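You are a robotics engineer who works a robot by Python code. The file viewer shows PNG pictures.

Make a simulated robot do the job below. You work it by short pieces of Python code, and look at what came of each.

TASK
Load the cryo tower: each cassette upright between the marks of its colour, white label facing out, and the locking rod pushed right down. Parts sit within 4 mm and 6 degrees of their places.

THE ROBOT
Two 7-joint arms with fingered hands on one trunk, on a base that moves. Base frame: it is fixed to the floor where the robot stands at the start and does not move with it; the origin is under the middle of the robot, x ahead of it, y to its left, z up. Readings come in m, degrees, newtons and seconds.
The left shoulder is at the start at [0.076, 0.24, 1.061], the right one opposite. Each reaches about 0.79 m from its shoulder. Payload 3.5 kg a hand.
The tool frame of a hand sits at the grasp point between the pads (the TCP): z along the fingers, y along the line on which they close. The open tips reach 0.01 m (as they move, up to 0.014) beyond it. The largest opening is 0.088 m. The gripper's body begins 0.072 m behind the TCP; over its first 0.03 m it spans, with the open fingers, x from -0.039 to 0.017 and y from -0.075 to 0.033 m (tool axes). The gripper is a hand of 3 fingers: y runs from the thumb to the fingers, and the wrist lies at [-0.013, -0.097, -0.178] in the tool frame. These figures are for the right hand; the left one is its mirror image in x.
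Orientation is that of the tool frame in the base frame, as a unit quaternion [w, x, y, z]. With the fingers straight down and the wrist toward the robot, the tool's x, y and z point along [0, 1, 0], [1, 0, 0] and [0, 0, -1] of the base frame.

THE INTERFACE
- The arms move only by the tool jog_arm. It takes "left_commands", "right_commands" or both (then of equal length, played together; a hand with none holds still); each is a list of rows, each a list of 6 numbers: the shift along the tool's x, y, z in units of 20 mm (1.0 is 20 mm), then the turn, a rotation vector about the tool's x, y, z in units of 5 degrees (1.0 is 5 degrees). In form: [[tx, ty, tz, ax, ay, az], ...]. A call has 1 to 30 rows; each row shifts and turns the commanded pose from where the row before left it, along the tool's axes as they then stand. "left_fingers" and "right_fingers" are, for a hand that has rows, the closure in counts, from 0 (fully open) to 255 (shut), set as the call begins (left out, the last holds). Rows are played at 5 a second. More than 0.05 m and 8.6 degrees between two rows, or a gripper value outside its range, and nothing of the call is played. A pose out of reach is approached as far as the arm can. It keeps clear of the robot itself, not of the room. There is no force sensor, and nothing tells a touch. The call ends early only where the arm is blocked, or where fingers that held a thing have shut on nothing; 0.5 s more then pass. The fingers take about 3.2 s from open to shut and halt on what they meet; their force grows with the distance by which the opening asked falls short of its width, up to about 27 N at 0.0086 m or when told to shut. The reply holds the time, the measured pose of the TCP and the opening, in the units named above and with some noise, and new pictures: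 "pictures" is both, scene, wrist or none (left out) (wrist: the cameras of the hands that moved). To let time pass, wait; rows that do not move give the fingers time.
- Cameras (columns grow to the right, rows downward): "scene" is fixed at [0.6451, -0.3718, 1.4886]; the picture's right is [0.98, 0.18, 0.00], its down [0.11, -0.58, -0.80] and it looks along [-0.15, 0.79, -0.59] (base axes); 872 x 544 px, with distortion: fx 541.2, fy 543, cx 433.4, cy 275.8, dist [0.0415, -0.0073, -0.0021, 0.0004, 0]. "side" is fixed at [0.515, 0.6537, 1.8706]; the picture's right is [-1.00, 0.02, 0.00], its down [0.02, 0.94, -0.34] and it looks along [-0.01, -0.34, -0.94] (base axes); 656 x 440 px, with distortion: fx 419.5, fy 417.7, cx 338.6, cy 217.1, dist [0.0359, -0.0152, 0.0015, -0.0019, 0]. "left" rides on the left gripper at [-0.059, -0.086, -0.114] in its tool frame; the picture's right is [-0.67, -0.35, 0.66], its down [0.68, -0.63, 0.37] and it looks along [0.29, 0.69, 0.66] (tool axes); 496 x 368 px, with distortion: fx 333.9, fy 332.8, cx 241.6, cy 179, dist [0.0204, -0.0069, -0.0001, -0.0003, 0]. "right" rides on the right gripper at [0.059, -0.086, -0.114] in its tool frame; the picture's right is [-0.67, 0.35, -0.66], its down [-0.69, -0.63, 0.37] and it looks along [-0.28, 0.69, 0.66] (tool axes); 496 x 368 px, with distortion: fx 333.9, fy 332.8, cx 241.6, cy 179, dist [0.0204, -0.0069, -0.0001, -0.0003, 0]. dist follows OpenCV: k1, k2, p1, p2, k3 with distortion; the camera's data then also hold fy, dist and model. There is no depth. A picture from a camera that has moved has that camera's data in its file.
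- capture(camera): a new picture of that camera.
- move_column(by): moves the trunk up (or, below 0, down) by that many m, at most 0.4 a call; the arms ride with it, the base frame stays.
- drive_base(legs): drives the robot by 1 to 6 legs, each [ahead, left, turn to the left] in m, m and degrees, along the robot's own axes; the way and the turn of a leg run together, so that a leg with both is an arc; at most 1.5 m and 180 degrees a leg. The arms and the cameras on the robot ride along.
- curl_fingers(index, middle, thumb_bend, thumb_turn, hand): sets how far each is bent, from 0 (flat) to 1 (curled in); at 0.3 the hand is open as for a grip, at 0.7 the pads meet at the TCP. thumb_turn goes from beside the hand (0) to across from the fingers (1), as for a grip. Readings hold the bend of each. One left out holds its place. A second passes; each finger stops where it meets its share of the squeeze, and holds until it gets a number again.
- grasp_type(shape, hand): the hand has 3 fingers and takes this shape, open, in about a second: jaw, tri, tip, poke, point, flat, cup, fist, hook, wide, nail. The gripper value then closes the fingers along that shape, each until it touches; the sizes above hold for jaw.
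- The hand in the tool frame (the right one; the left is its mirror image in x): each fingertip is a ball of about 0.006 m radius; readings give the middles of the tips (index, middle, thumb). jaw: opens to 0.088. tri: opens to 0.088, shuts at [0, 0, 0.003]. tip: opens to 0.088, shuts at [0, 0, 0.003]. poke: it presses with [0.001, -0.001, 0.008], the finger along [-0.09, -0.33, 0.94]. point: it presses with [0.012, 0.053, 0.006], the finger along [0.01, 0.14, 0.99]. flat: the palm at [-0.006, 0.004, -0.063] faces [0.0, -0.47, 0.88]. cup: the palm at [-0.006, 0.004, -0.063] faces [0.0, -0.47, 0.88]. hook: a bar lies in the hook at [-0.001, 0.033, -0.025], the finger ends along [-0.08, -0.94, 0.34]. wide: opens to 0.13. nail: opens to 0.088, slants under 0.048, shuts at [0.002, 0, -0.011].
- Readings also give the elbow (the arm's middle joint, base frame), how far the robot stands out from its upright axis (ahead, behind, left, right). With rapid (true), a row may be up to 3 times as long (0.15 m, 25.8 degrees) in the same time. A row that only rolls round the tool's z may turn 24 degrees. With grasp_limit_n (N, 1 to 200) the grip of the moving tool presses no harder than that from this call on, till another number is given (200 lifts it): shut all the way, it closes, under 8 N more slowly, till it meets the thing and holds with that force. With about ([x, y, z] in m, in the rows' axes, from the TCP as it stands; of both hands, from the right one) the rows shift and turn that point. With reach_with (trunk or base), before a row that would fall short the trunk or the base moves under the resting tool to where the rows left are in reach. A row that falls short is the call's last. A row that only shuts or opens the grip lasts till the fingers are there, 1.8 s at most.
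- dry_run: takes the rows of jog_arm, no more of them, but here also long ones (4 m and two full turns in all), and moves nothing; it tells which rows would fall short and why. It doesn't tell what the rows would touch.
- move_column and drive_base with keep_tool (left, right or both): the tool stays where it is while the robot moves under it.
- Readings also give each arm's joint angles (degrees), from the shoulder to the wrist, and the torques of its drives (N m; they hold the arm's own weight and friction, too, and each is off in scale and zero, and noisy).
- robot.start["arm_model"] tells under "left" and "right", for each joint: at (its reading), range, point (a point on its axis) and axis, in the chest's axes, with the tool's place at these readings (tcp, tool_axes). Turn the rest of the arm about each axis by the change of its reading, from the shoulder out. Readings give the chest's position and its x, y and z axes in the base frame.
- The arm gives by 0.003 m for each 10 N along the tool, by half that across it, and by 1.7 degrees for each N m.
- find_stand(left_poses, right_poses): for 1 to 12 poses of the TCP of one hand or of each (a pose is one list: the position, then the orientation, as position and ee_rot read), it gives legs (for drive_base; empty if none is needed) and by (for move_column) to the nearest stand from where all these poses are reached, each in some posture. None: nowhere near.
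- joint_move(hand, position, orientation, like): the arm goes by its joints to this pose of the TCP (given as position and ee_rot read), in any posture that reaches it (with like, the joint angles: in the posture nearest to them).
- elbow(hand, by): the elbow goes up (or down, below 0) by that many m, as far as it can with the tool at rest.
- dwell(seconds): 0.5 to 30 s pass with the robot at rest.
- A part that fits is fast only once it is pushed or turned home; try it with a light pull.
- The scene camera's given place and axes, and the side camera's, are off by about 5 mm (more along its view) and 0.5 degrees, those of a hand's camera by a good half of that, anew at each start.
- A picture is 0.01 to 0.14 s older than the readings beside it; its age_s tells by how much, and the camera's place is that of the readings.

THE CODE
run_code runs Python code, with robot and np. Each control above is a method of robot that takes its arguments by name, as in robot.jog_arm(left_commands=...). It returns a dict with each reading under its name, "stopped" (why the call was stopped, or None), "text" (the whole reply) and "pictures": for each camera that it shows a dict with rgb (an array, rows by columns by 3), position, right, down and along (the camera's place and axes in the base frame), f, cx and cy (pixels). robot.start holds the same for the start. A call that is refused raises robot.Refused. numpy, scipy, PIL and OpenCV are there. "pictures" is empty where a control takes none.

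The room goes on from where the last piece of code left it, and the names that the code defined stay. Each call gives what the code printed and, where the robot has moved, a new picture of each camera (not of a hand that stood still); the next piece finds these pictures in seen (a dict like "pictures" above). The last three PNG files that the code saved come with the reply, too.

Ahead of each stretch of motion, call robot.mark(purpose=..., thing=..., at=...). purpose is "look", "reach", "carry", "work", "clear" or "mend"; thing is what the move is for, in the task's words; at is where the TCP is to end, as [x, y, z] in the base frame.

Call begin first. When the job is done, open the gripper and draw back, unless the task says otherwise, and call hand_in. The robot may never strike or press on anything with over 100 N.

Request:
begin()

```text
The code runs in /workdir/runs/start0.
t: 0.0
left_position: [0.316, 0.3728, 1.1908]
left_ee_rot: [0.0, 0.708, 0.706, 0.001]
left_width: 0.0876
left_shape: jaw
left_bend: [0.3, 0.3, 0.3, 0.97]
left_fingertips: [[-0.0053, 0.0491, 0.0015], [0.0091, 0.0497, 0.0036], [-0.0002, -0.0506, 0.0012]]
left_joint angles: [-17.5, 102.5, 94.9, 113.9, 164.1, -140.7, 92.7]
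left_joint torques: [2.97, 7.68, 2.21, -2.9, -0.28, 0.19, -0.02]
left_elbow: [0.0987, 0.528, 1.1551]
right_position: [0.4042, 0.0143, 1.1527]
right_ee_rot: [-0.001, 0.707, 0.707, 0.0]
right_width: 0.0875
right_shape: jaw
right_bend: [0.3, 0.3, 0.3, 0.97]
right_fingertips: [[0.0048, 0.0493, 0.0016], [-0.0091, 0.0499, 0.0029], [-0.0003, -0.0499, 0.0018]]
right_joint angles: [150.1, 48.7, -81.1, 108.1, -112.3, 108.9, -123.3]
right_joint torques: [8.87, 3.21, 4.0, -3.45, -0.24, -0.21, 0.07]
right_elbow: [0.2918, -0.2875, 1.3162]
trunk travel left (down, up): [-0.15, 0.304]
robot x, y, heading: [0.0014, -0.0015, 0.0]
stands out: [0.469, 0.234, 0.597, 0.334]
chest position: [0.0464, 0.0013, 1.068]
chest axes: [[0.9698, -0.0004, -0.244], [0.0, 1.0, -0.0014], [0.244, 0.0014, 0.9698]]
at 0 s; pictures: scene, right, left, side
```

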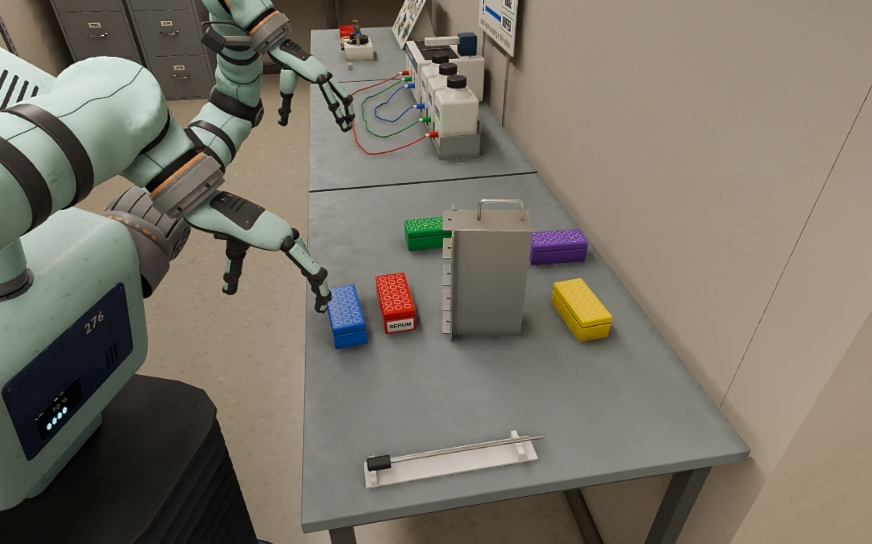

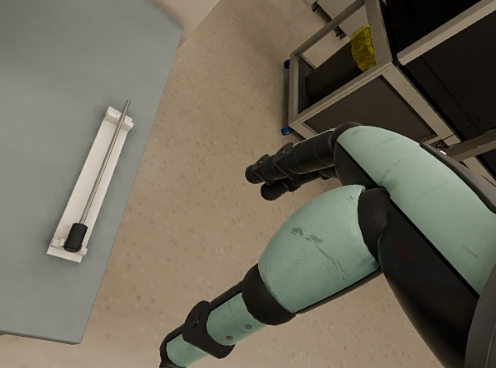

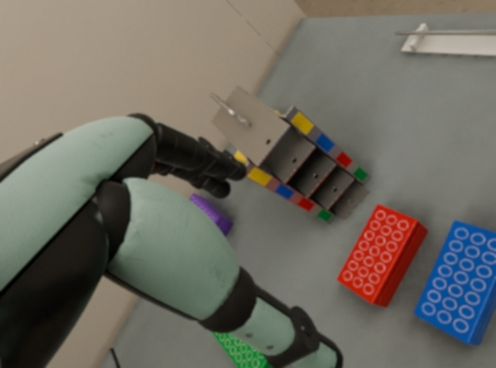

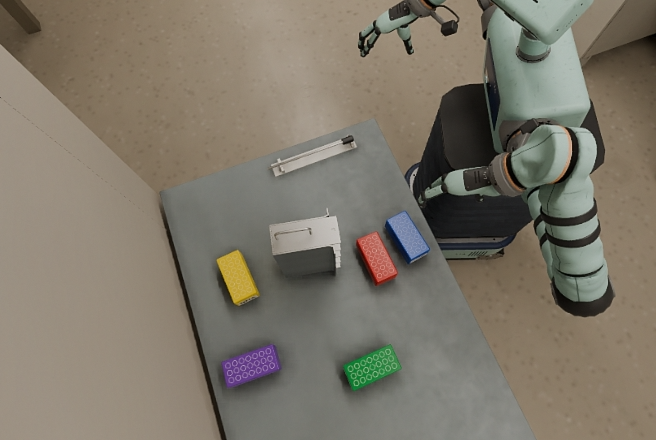

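```python
import cv2, json, os
from PIL import Image
S=robot.start
print(S.keys())
for k,p in S['pictures'].items():
    print(k,{a:(b if a!='rgb' else b.shape) for a,b in p.items()})
print(S['arm_model'])
def crop(p,box,s,name):
    im=p['rgb'] if isinstance(p,dict) else p
    x0,y0,x1,y1=box
    c=cv2.resize(im[y0:y1,x0:x1],None,fx=s,fy=s,interpolation=cv2.INTER_CUBIC)
    Image.fromarray(c).save(name)
P0=S['pictures']
crop(P0['scene'],(310,180,630,370),4,'a.png')
crop(P0['side'],(200,120,450,400),4,'b.png')
crop(P0['left'],(180,60,496,368),4,'c.png')
print(os.getcwd())
```

```text
dict_keys(['stopped', 'text', 't', 'left_position', 'left_ee_rot', 'left_width', 'left_shape', 'left_bend', 'left_fingertips', 'left_joint angles', 'left_joint torques', 'left_elbow', 'right_position', 'right_ee_rot', 'right_width', 'right_shape', 'right_bend', 'right_fingertips', 'right_joint angles', 'right_joint torques', 'right_elbow', 'trunk travel left (down, up)', 'robot x, y, heading', 'stands out', 'chest position', 'chest axes', 'pictures', 'arm_model'])
scene {'position': array([ 0.6451, -0.3718,  1.4886]), 'right': array([0.9835, 0.1809, 0.    ]), 'down': array([ 0.1075, -0.5847, -0.8041]), 'along': array([-0.1454,  0.7908, -0.5945]), 'f': 541.2, 'cx': 433.4, 'cy': 275.8, 'fy': 543.0, 'dist': array([ 0.0415, -0.0073, -0.0021,  0.0004,  0.    ]), 'model': 'radial', 'age_s': 0.049, 'rgb': (544, 872, 3)}
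right {'position': array([0.3201, 0.0741, 1.2673]), 'right': array([ 0.3502, -0.6696,  0.6549]), 'down': array([-0.6297, -0.6859, -0.3646]), 'along': array([ 0.6934, -0.2847, -0.662 ]), 'f': 333.9, 'cx': 241.6, 'cy': 179.0, 'fy': 332.8, 'dist': array([ 0.0204, -0.0069, -0.0001, -0.0003,  0.    ]), 'model': 'radial', 'age_s': 0.049, 'rgb': (368, 496, 3)}
left {'position': array([0.2294, 0.3148, 1.3044]), 'right': array([-0.3498, -0.6708, -0.654 ]), 'down': array([-0.6281,  0.6859, -0.3676]), 'along': array([ 0.6951,  0.2823, -0.6612]), 'f': 333.9, 'cx': 241.6, 'cy': 179.0, 'fy': 332.8, 'dist': array([ 0.0204, -0.0069, -0.0001, -0.0003,  0.    ]), 'model': 'radial', 'age_s': 0.052, 'rgb': (368, 496, 3)}
side {'position': array([0.515 , 0.6537, 1.8706]), 'right': array([-0.9998,  0.0215,  0.    ]), 'down': array([ 0.0202,  0.9395, -0.3419]), 'along': array([-0.0074, -0.3419, -0.9397]), 'f': 419.5, 'cx': 338.6, 'cy': 217.1, 'fy': 417.7, 'dist': array([ 0.0359, -0.0152,  0.0015, -0.0019,  0.    ]), 'model': 'radial', 'age_s': 0.033, 'rgb': (440, 656, 3)}
{'left': {'at': [-17.49, 102.45, 94.92, 113.87, 164.14, -140.7, 92.75], 'range': [[-66.0, 170.0], [-23.0, 147.0], [-147.0, 147.0], [2.0, 144.0], [-164.0, 164.0], [-164.0, 164.0], [-172.0, 172.0]], 'point': [[0.0368, 0.1715, 0.0009], [0.0308, 0.2386, 0.0019], [0.0285, 0.3267, 0.0218], [0.0292, 0.5261, 0.0958], [0.0499, 0.4958, 0.1844], [0.09, 0.3817, 0.3367], [0.1329, 0.3818, 0.3022]], 'axis': [[0.0011, -0.9549, -0.2969], [0.9545, 0.0895, -0.2844], [0.0258, -0.975, -0.2205], [0.9765, 0.0718, -0.2034], [-0.2062, 0.5867, -0.7831], [-0.9314, 0.0428, -0.3614], [-0.7799, -0.0012, 0.6259]], 'slides': [False, False, False, False, False, False, False], 'tcp': [0.2277, 0.3693, 0.1881], 'tool_axes': [[0.0004, 1.0, 0.0025], [0.9692, -0.001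, 0.2461], [0.2461, 0.0023, -0.9692]]}, 'right': {'at': [150.08, 48.7, -81.09, 108.1, -112.31, 108.95, -123.26], 'range': [[-66.0, 170.0], [-23.0, 147.0], [-147.0, 147.0], [2.0, 144.0], [-164.0, 164.0], [-164.0, 164.0], [-172.0, 172.0]], 'point': [[0.0369, -0.1745, 0.0004], [0.0468, -0.231, 0.0359], [0.085, -0.2565, 0.1137], [0.1777, -0.2882, 0.3025], [0.189, -0.1959, 0.3261], [0.1861, -0.0016, 0.3211], [0.2289, -0.0015, 0.2866]], 'axis': [[-0.0005, -0.9558, 0.2942], [0.8681, -0.1464, -0.4744], [0.423, -0.2821, 0.8611], [-0.8979, -0.0022, 0.4403], [-0.0152, 0.9996, -0.0258], [-0.0649, 0.4768, -0.8766], [0.779, 0.0023, -0.627]], 'slides': [False, False, False, False, False, False, False], 'tcp': [0.3235, 0.0116, 0.1724], 'tool_axes': [[-0.0012, 1.0, 0.0021], [0.9696, 0.0007, 0.2448], [0.2448, 0.0024, -0.9696]]}}
/workdir/runs/start0
at 0 s; pictures: a.png, b.png, c.png
```

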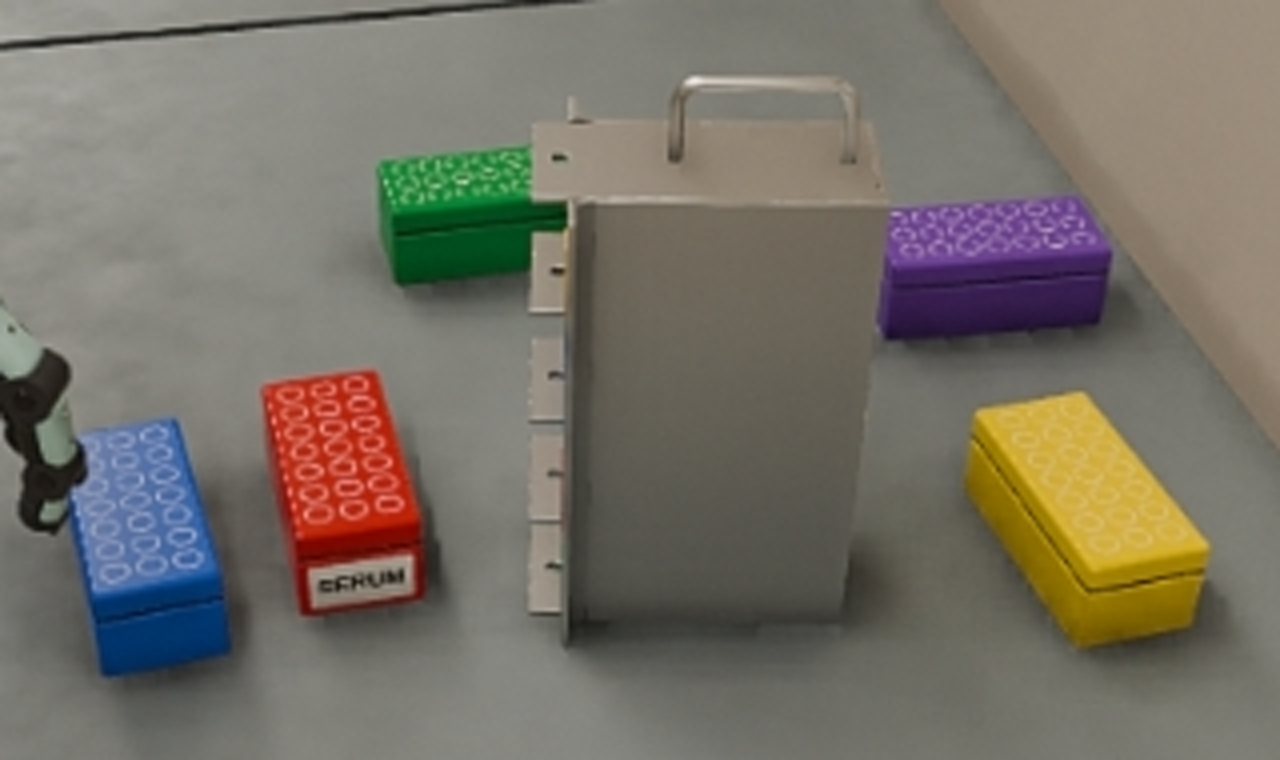

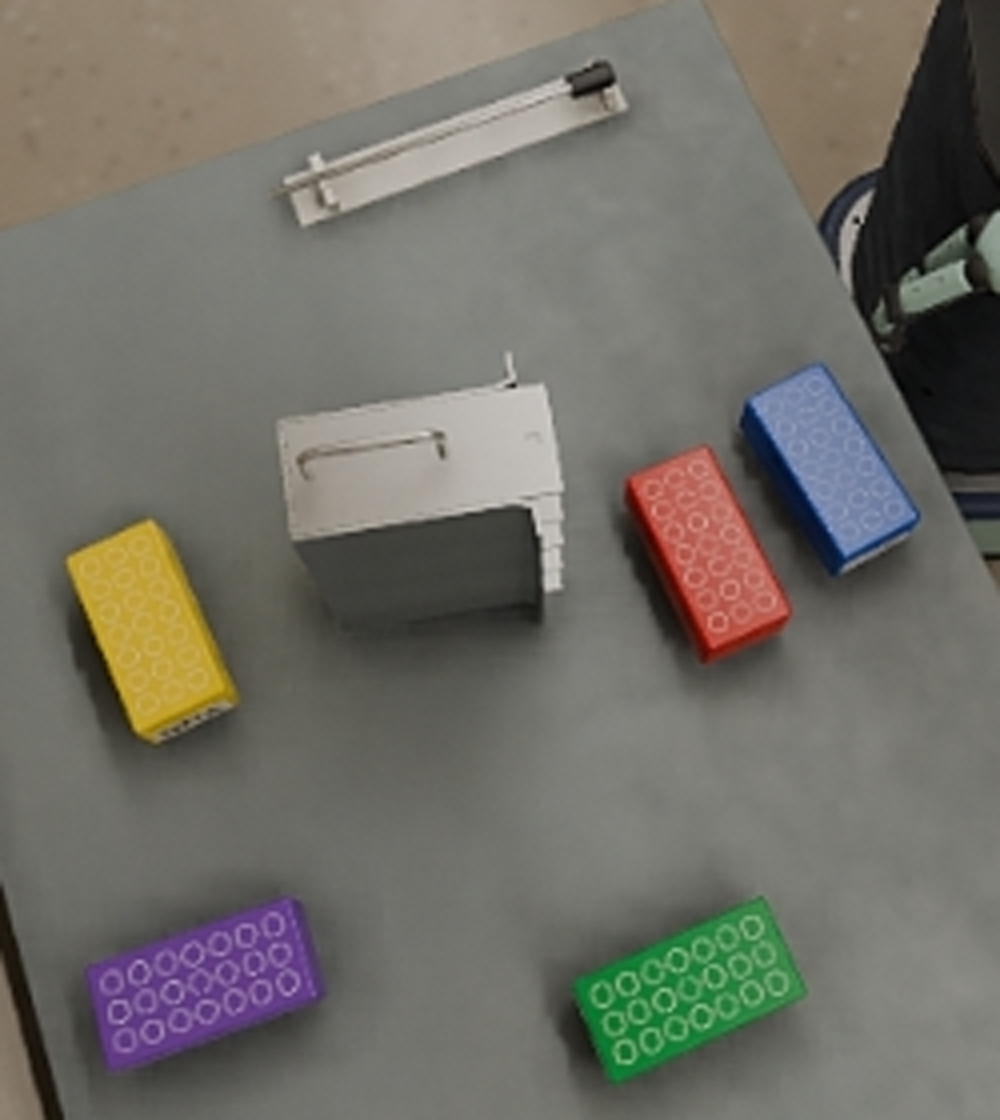

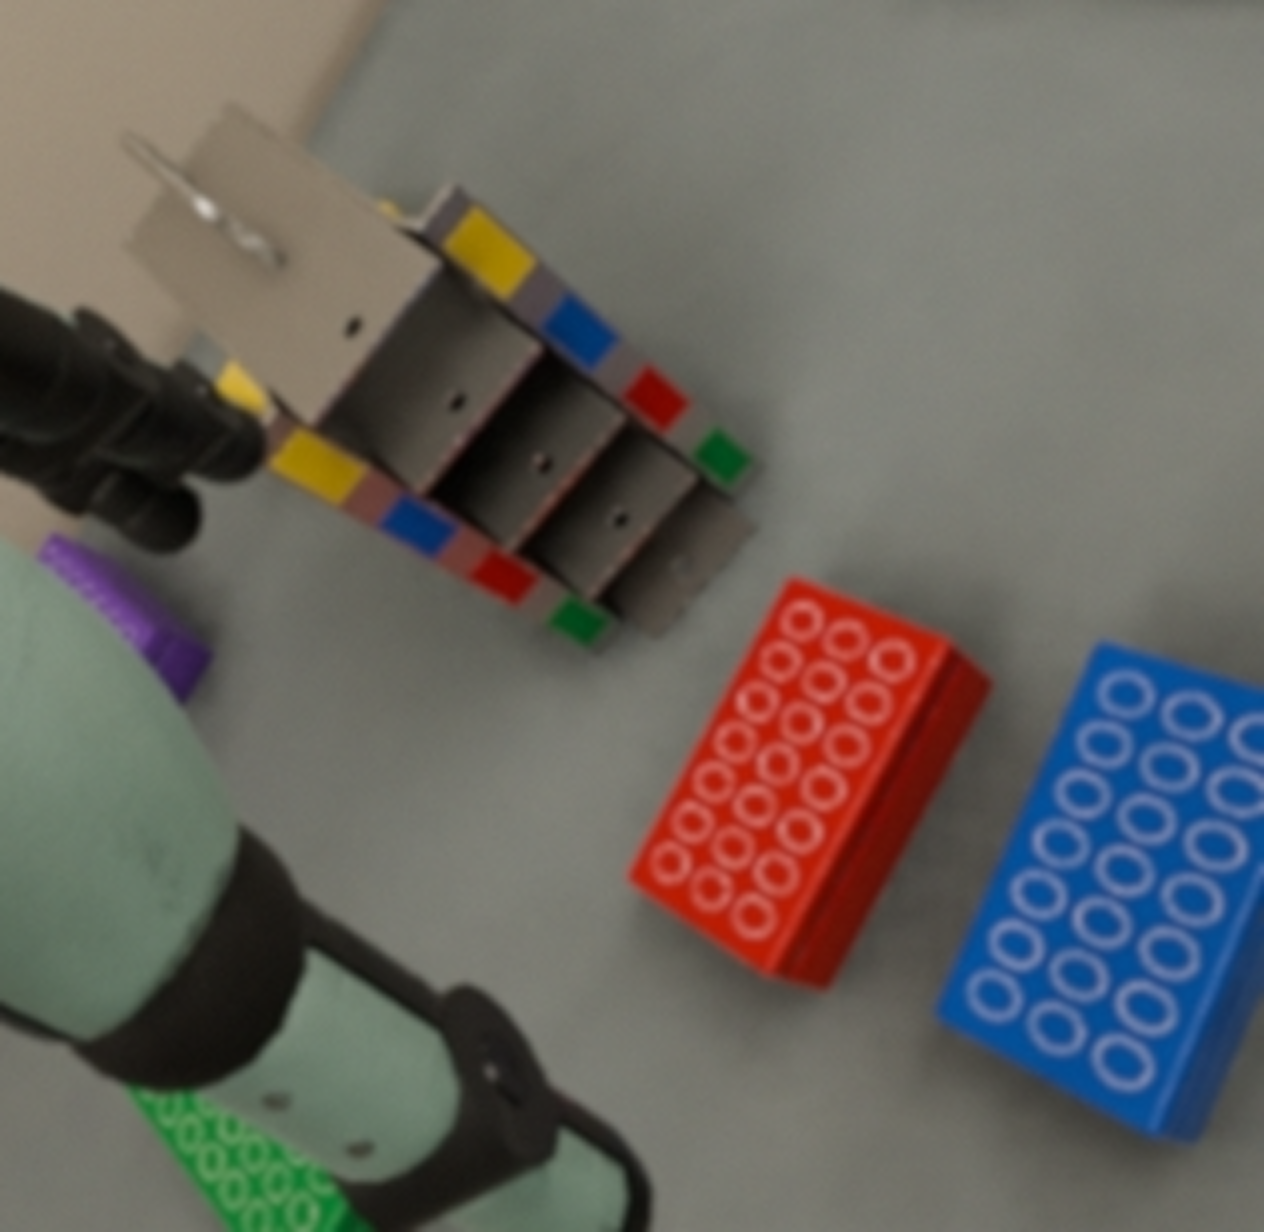

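```python
from scipy.spatial.transform import Rotation as Rot
from scipy.optimize import least_squares
np.set_printoptions(precision=4,suppress=True,linewidth=160)
def avg(cam,n=6):
    ps=[robot.capture(camera=cam)['pictures'][cam] for i in range(n)]
    p=dict(ps[-1]); p['rgb']=np.clip(np.mean([q['rgb'].astype(float) for q in ps],0)+.5,0,255).astype(np.uint8)
    for k in ['position','right','down','along']:
        p[k]=np.mean([q[k] for q in ps],0)
    return p
def Kd(p):
    return np.array([[p['f'],0,p['cx']],[0,p['fy'],p['cy']],[0,0,1.]]),np.array(p['dist'],float)
def Rc(p):
    M=np.array([p['right'],p['down'],p['along']],float)
    u,s,vt=np.linalg.svd(M); return u@vt
def proj(p,X):
    X=np.atleast_2d(np.array(X,float)); K,d=Kd(p)
    c=(X-p['position'])@Rc(p).T
    uv,_=cv2.projectPoints(c,np.zeros(3),np.zeros(3),K,d)
    return uv[:,0,:]
def ray(p,uv):
    K,d=Kd(p)
    n=cv2.undistortPoints(np.array([[uv]],float),K,d)[0,0]
    v=Rc(p).T@np.array([n[0],n[1],1.]); return v/np.linalg.norm(v)
def onz(p,uv,z):
    v=ray(p,uv); return p['position']+v*(z-p['position'][2])/v[2]
def tri(obs):
    A=np.zeros((3,3));b=np.zeros(3)
    for p,uv in obs:
        v=ray(p,uv);M=np.eye(3)-np.outer(v,v);A+=M;b+=M@p['position']
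    X=np.linalg.solve(A,b)
    return X,[np.round(proj(p,X)[0]-uv,1) for p,uv in obs]
r=robot.capture(camera='scene'); print(r.keys(), r['text'])
A0={c:avg(c) for c in ['scene','side','left','right']}
def gcrop(p,box,s,name,step=10,pts=None,lines=None,gamma=1.0):
    im=p['rgb'] if isinstance(p,dict) else p
    x0,y0,x1,y1=box
    c=cv2.resize(im[y0:y1,x0:x1],None,fx=s,fy=s,interpolation=cv2.INTER_CUBIC)
    if gamma!=1: c=(255*(c/255.)**gamma).astype(np.uint8)
    c=np.ascontiguousarray(c)
    T=lambda u,v:(int(round(((u-x0+.5)*s-.5)*16)),int(round(((v-y0+.5)*s-.5)*16)))
    if step:
        for x in range((x0//step+1)*step,x1,step):
            X=int((x-x0+.5)*s); cv2.line(c,(X,0),(X,8),(255,255,0),1); cv2.putText(c,str(x),(X-12,20),0,.38,(255,255,0),1)
        for y in range((y0//step+1)*step,y1,step):
            Y=int((y-y0+.5)*s); cv2.line(c,(0,Y),(8,Y),(255,255,0),1); cv2.putText(c,str(y),(10,Y+4),0,.38,(255,255,0),1)
        for x in range((x0//step+1)*step,x1,step):
            for y in range((y0//step+1)*step,y1,step):
                cv2.circle(c,(int((x-x0+.5)*s),int((y-y0+.5)*s)),1,(0,255,255),-1)
    if lines is not None:
        for a,b in lines: cv2.line(c,T(*a),T(*b),(255,0,255),1,cv2.LINE_AA,4)
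    if pts is not None:
        for q in pts: cv2.circle(c,T(*q),40,(0,255,0),1,cv2.LINE_AA,4)
    Image.fromarray(c).save(name)
gcrop(A0['scene'],(400,190,550,345),8,'a.png')
gcrop(A0['side'],(260,195,360,285),12,'b.png')
gcrop(A0['left'],(200,75,380,235),7,'c.png')
```

```text
dict_keys(['stopped', 'text', 'taken', 'pictures']) taken
at 0 s; pictures: a.png, b.png, c.png
```

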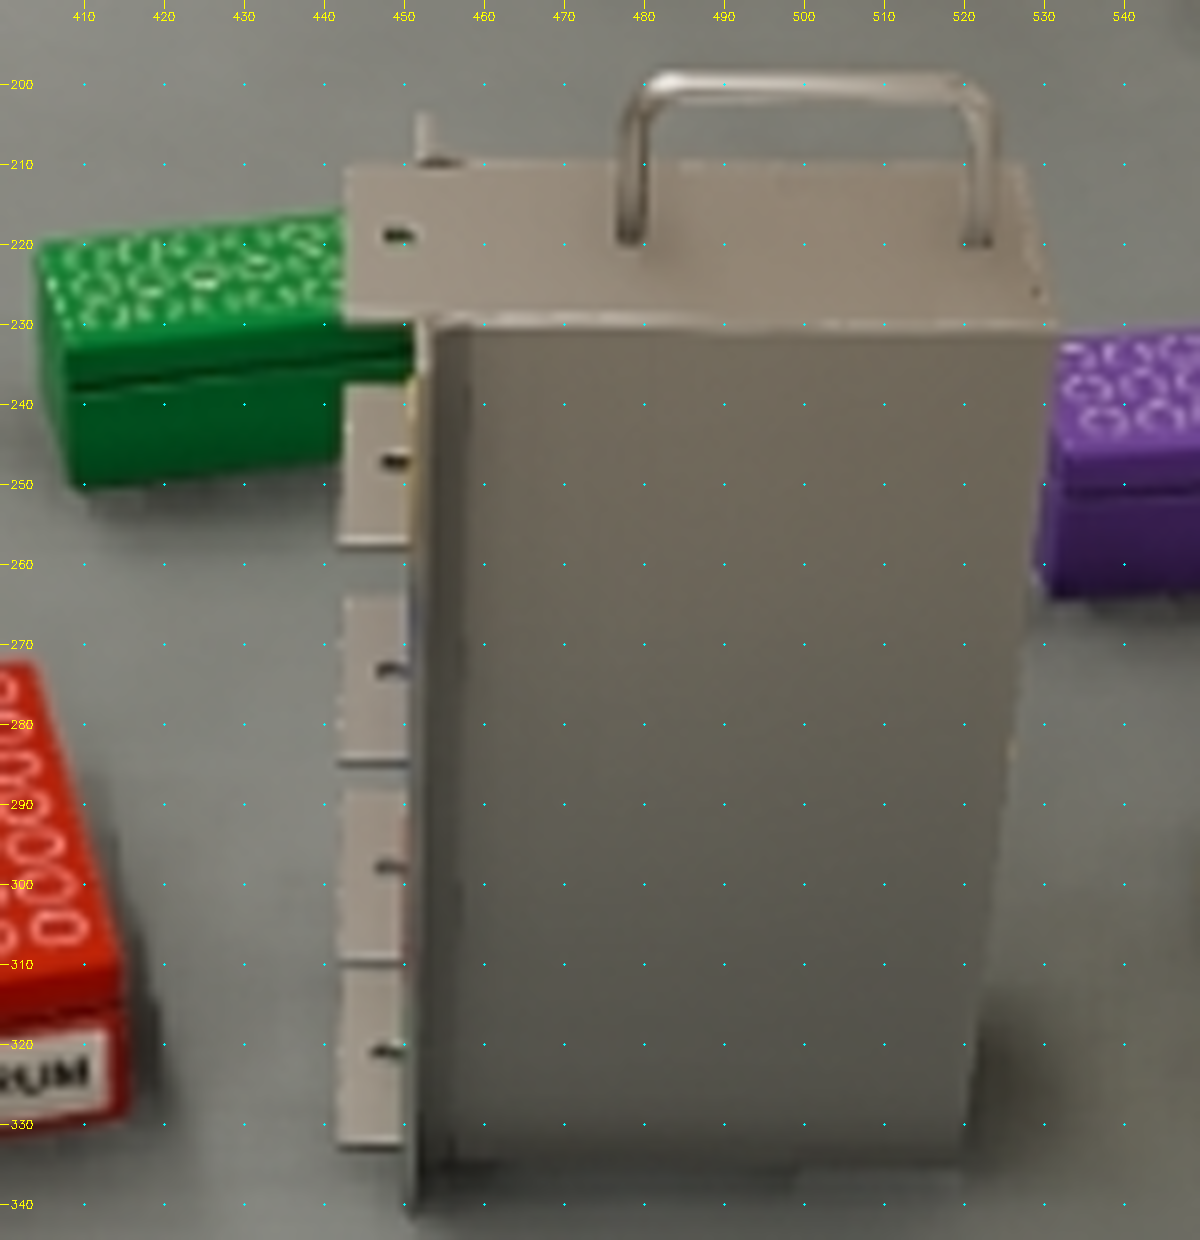

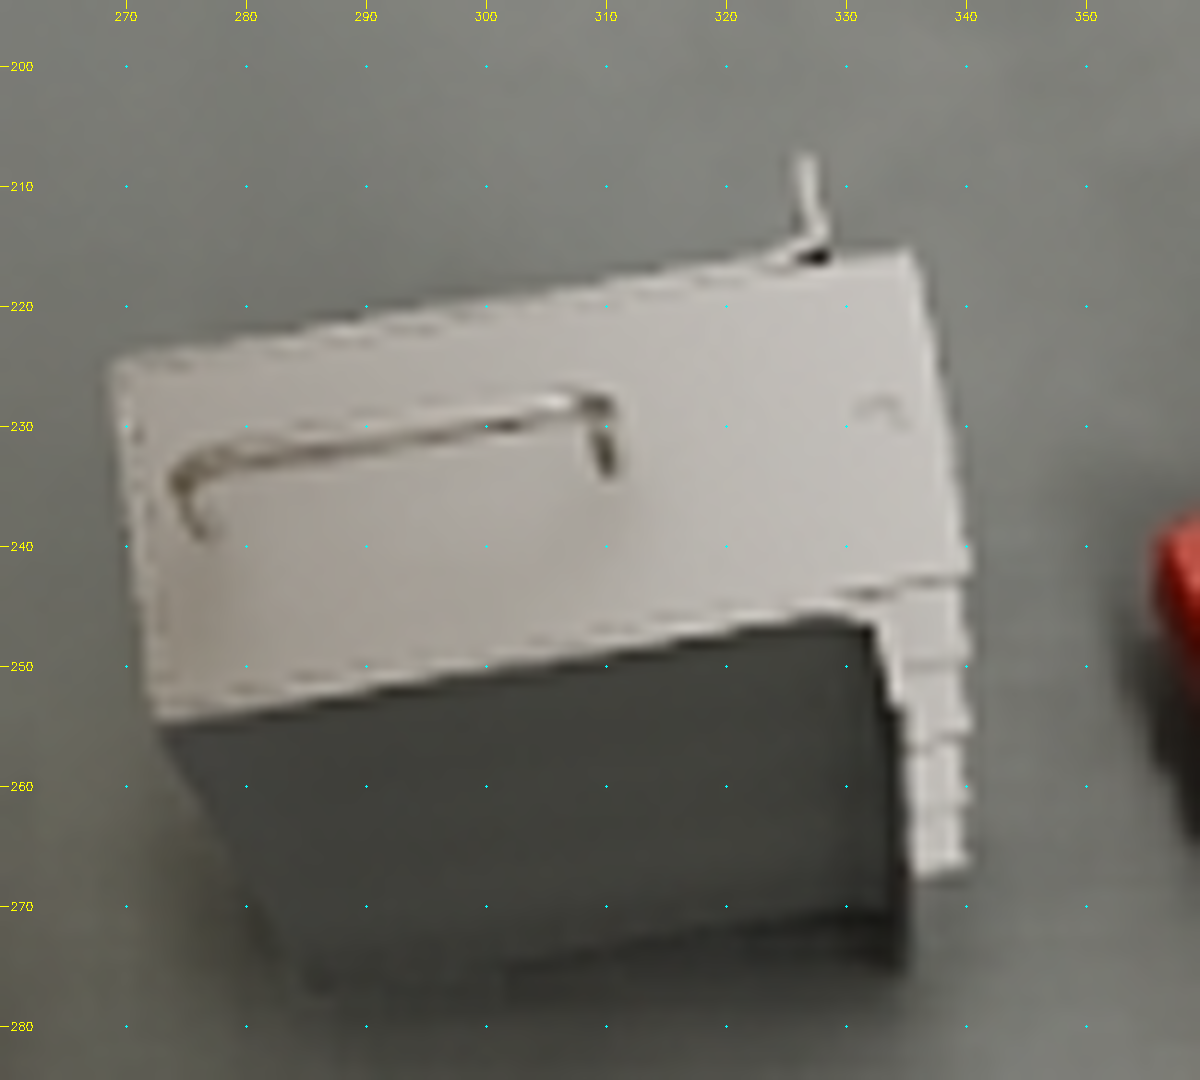

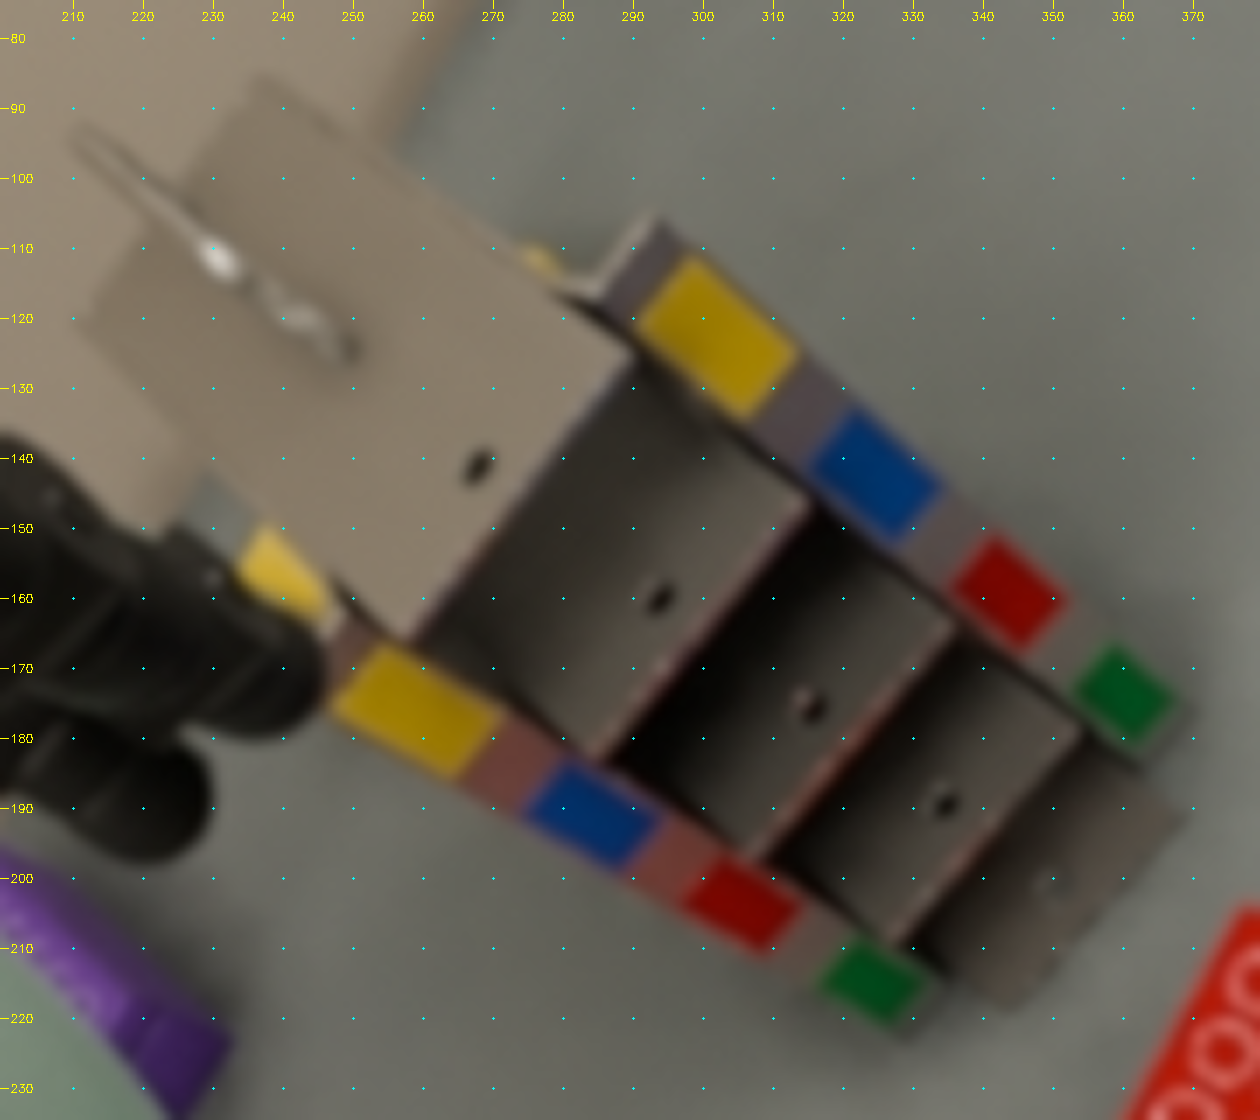

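```python
gcrop(A0['scene'],(315,260,430,355),10,'a.png')
gcrop(A0['side'],(345,200,440,295),12,'b.png')
gcrop(A0['left'],(330,195,496,355),7,'c.png')
sc,si,le,ri=A0['scene'],A0['side'],A0['left'],A0['right']
for n,o in dict(hole4=[(sc,(449.2,219)),(si,(332.8,229.5)),(le,(267.8,141.3))],
 hole3=[(sc,(449,247.2)),(le,(293.8,160.2))],hole2=[(sc,(448.5,273.2)),(le,(315.3,175.5))],hole1=[(sc,(448.2,298)),(le,(334.6,189.4))],hole0=[(sc,(447.8,321)),(le,(350,201))],
 fr=[(sc,(442.4,229.5)),(si,(335.6,215.2)),(le,(290,125))],fl=[(sc,(442.4,210)),(si,(340.3,242.5)),(le,(257.5,165.5))],
 br=[(sc,(532,230.3)),(si,(268.5,224.3)),(le,(236.5,85))],bl=[(sc,(527.3,209.3)),(si,(272.5,254.7)),(le,(210,120.5))]).items():
    print(n,*tri(o))
```

```text
hole4 [0.5263 0.3781 1.0383] [array([-4.2,  1.6]), array([-2.4, -0.1]), array([-3.1,  0.1])]
hole3 [0.5298 0.3787 0.9818] [array([-2.3,  2.6]), array([-4.3, -1.1])]
hole2 [0.5294 0.3783 0.9279] [array([-2.5,  2.5]), array([-4.3, -1.1])]
hole1 [0.5289 0.3782 0.8723] [array([-2.9,  2.6]), array([-4.6, -1.2])]
hole0 [0.5291 0.3785 0.8177] [array([-2.8,  2.3]), array([-4.2, -1.1])]
fr [0.52   0.346  1.0372] [array([-4.7,  1.6]), array([-2.5,  0. ]), array([-3.4, -0.1])]
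fl [0.5108 0.4062 1.0373] [array([-3.8,  1.7]), array([-2.3, -0.2]), array([-3.4,  0.2])]
br [0.6599 0.3645 1.0393] [array([-4.1,  2. ]), array([-2.1,  0.2]), array([-2.1, -0.8])]
bl [0.6498 0.4296 1.0392] [array([-3.8,  1.9]), array([-2.4, -0.2]), array([-2.2, -0.1])]
at 0 s; pictures: a.png, b.png, c.png
```

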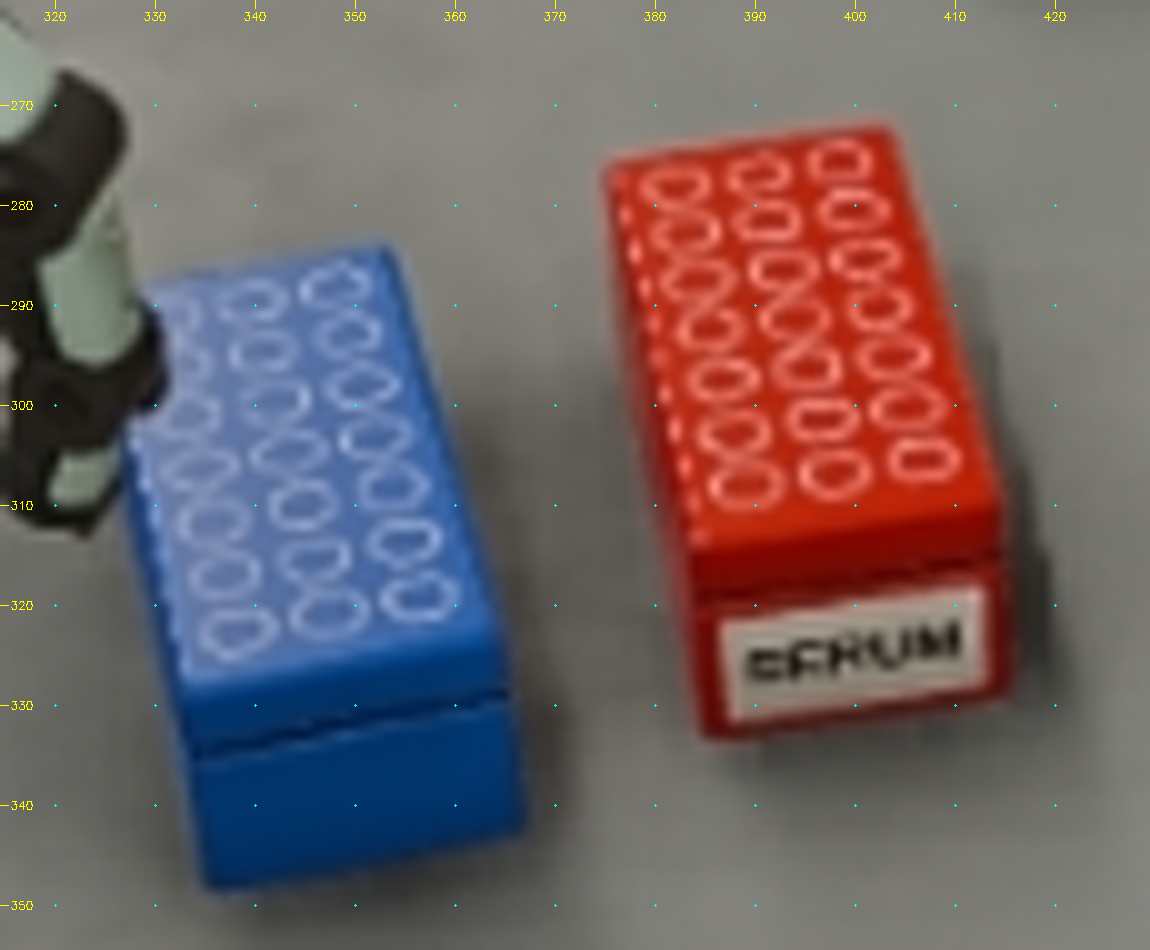

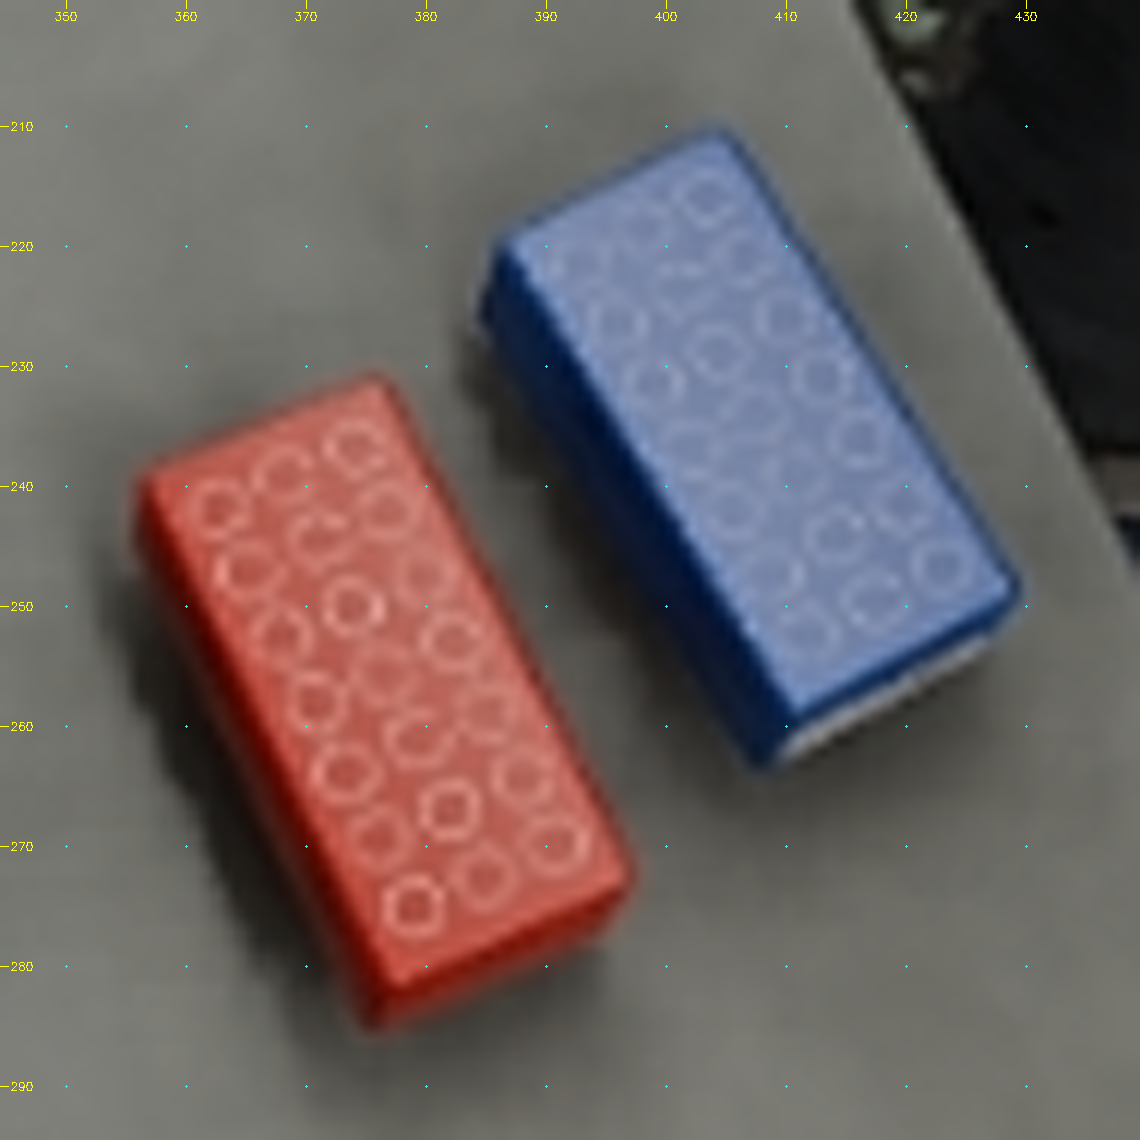

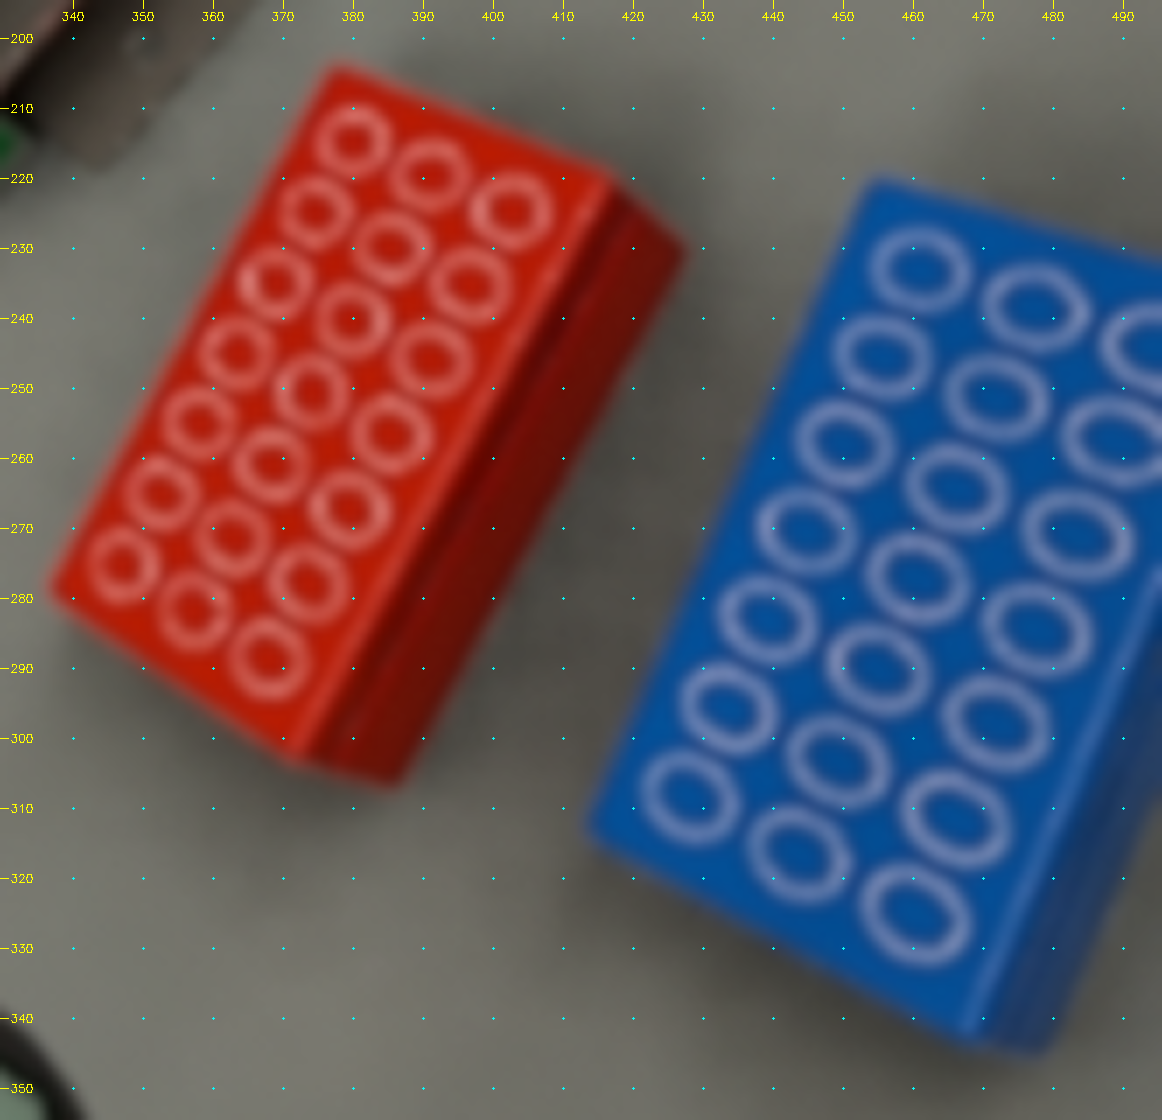

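```python
gcrop(A0['scene'],(520,220,625,350),9,'a.png')
gcrop(A0['side'],(205,240,295,400),8,'b.png')
gcrop(A0['side'],(335,335,410,400),14,'c.png')
```

```text
at 0 s; pictures: a.png, b.png, c.png
```

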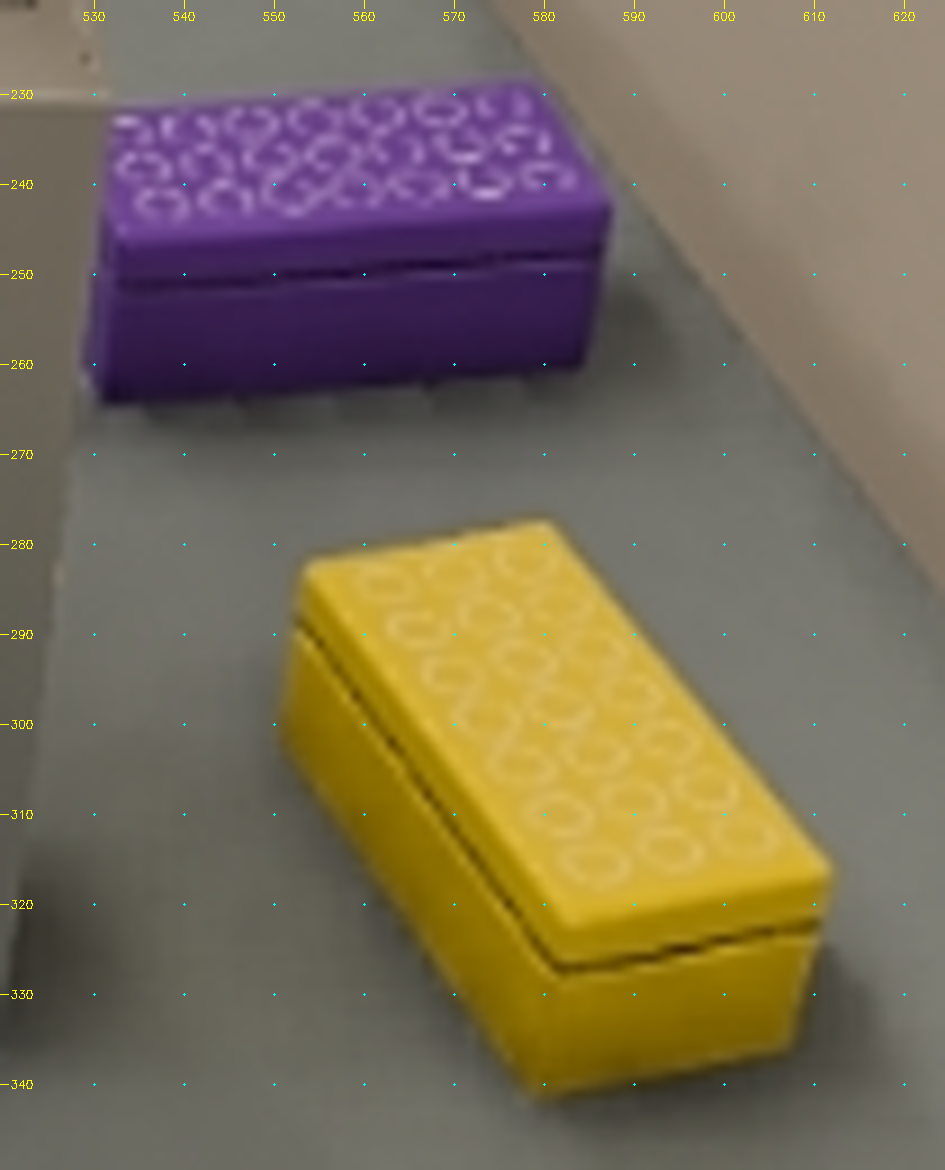

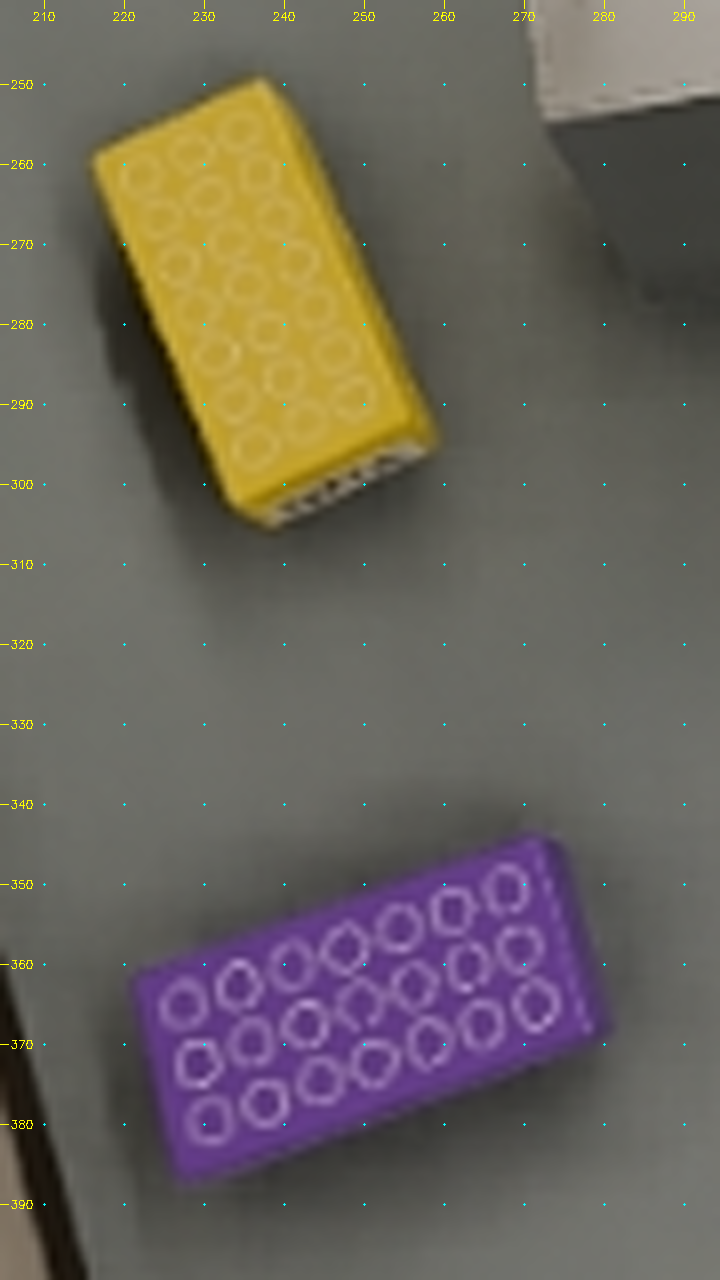

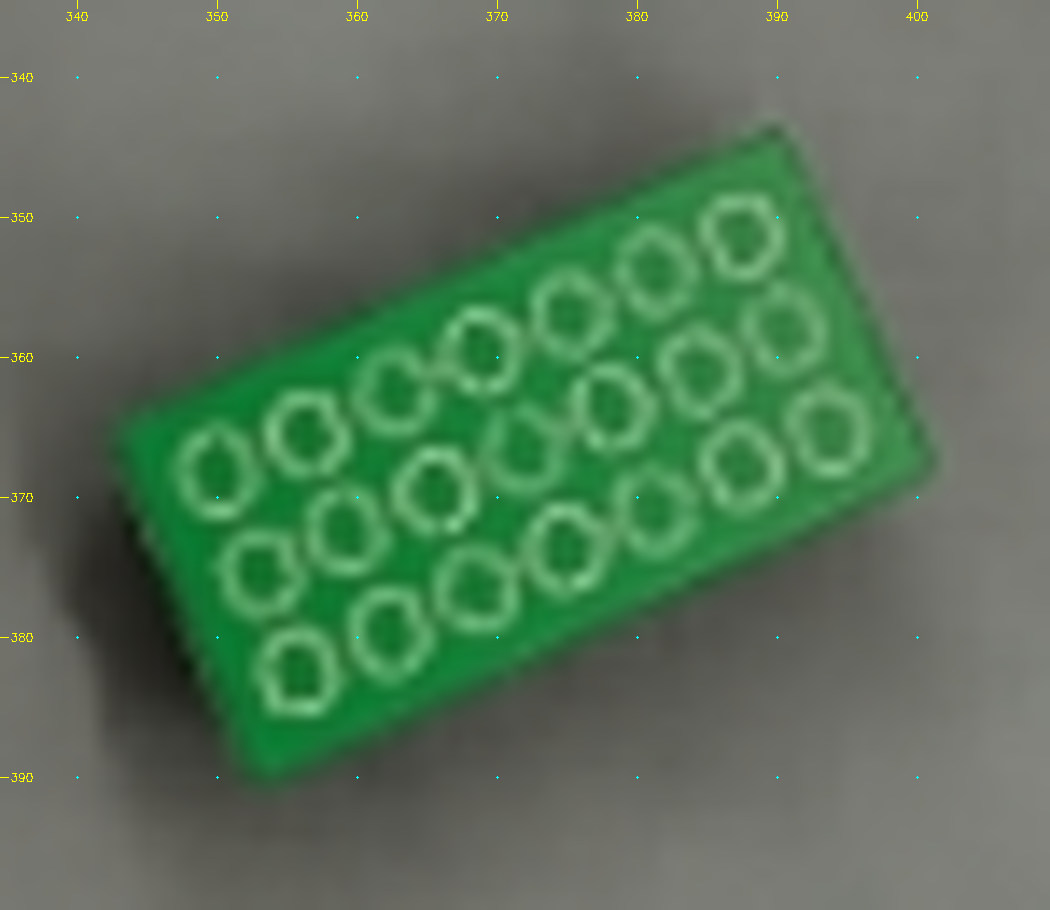

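```python
gcrop(A0['scene'],(355,420,555,495),7,'a.png')
gcrop(A0['side'],(262,125,367,185),12,'b.png')
gcrop(A0['right'],(35,90,145,270),7,'c.png')
```

```text
at 0 s; pictures: a.png, b.png, c.png
```

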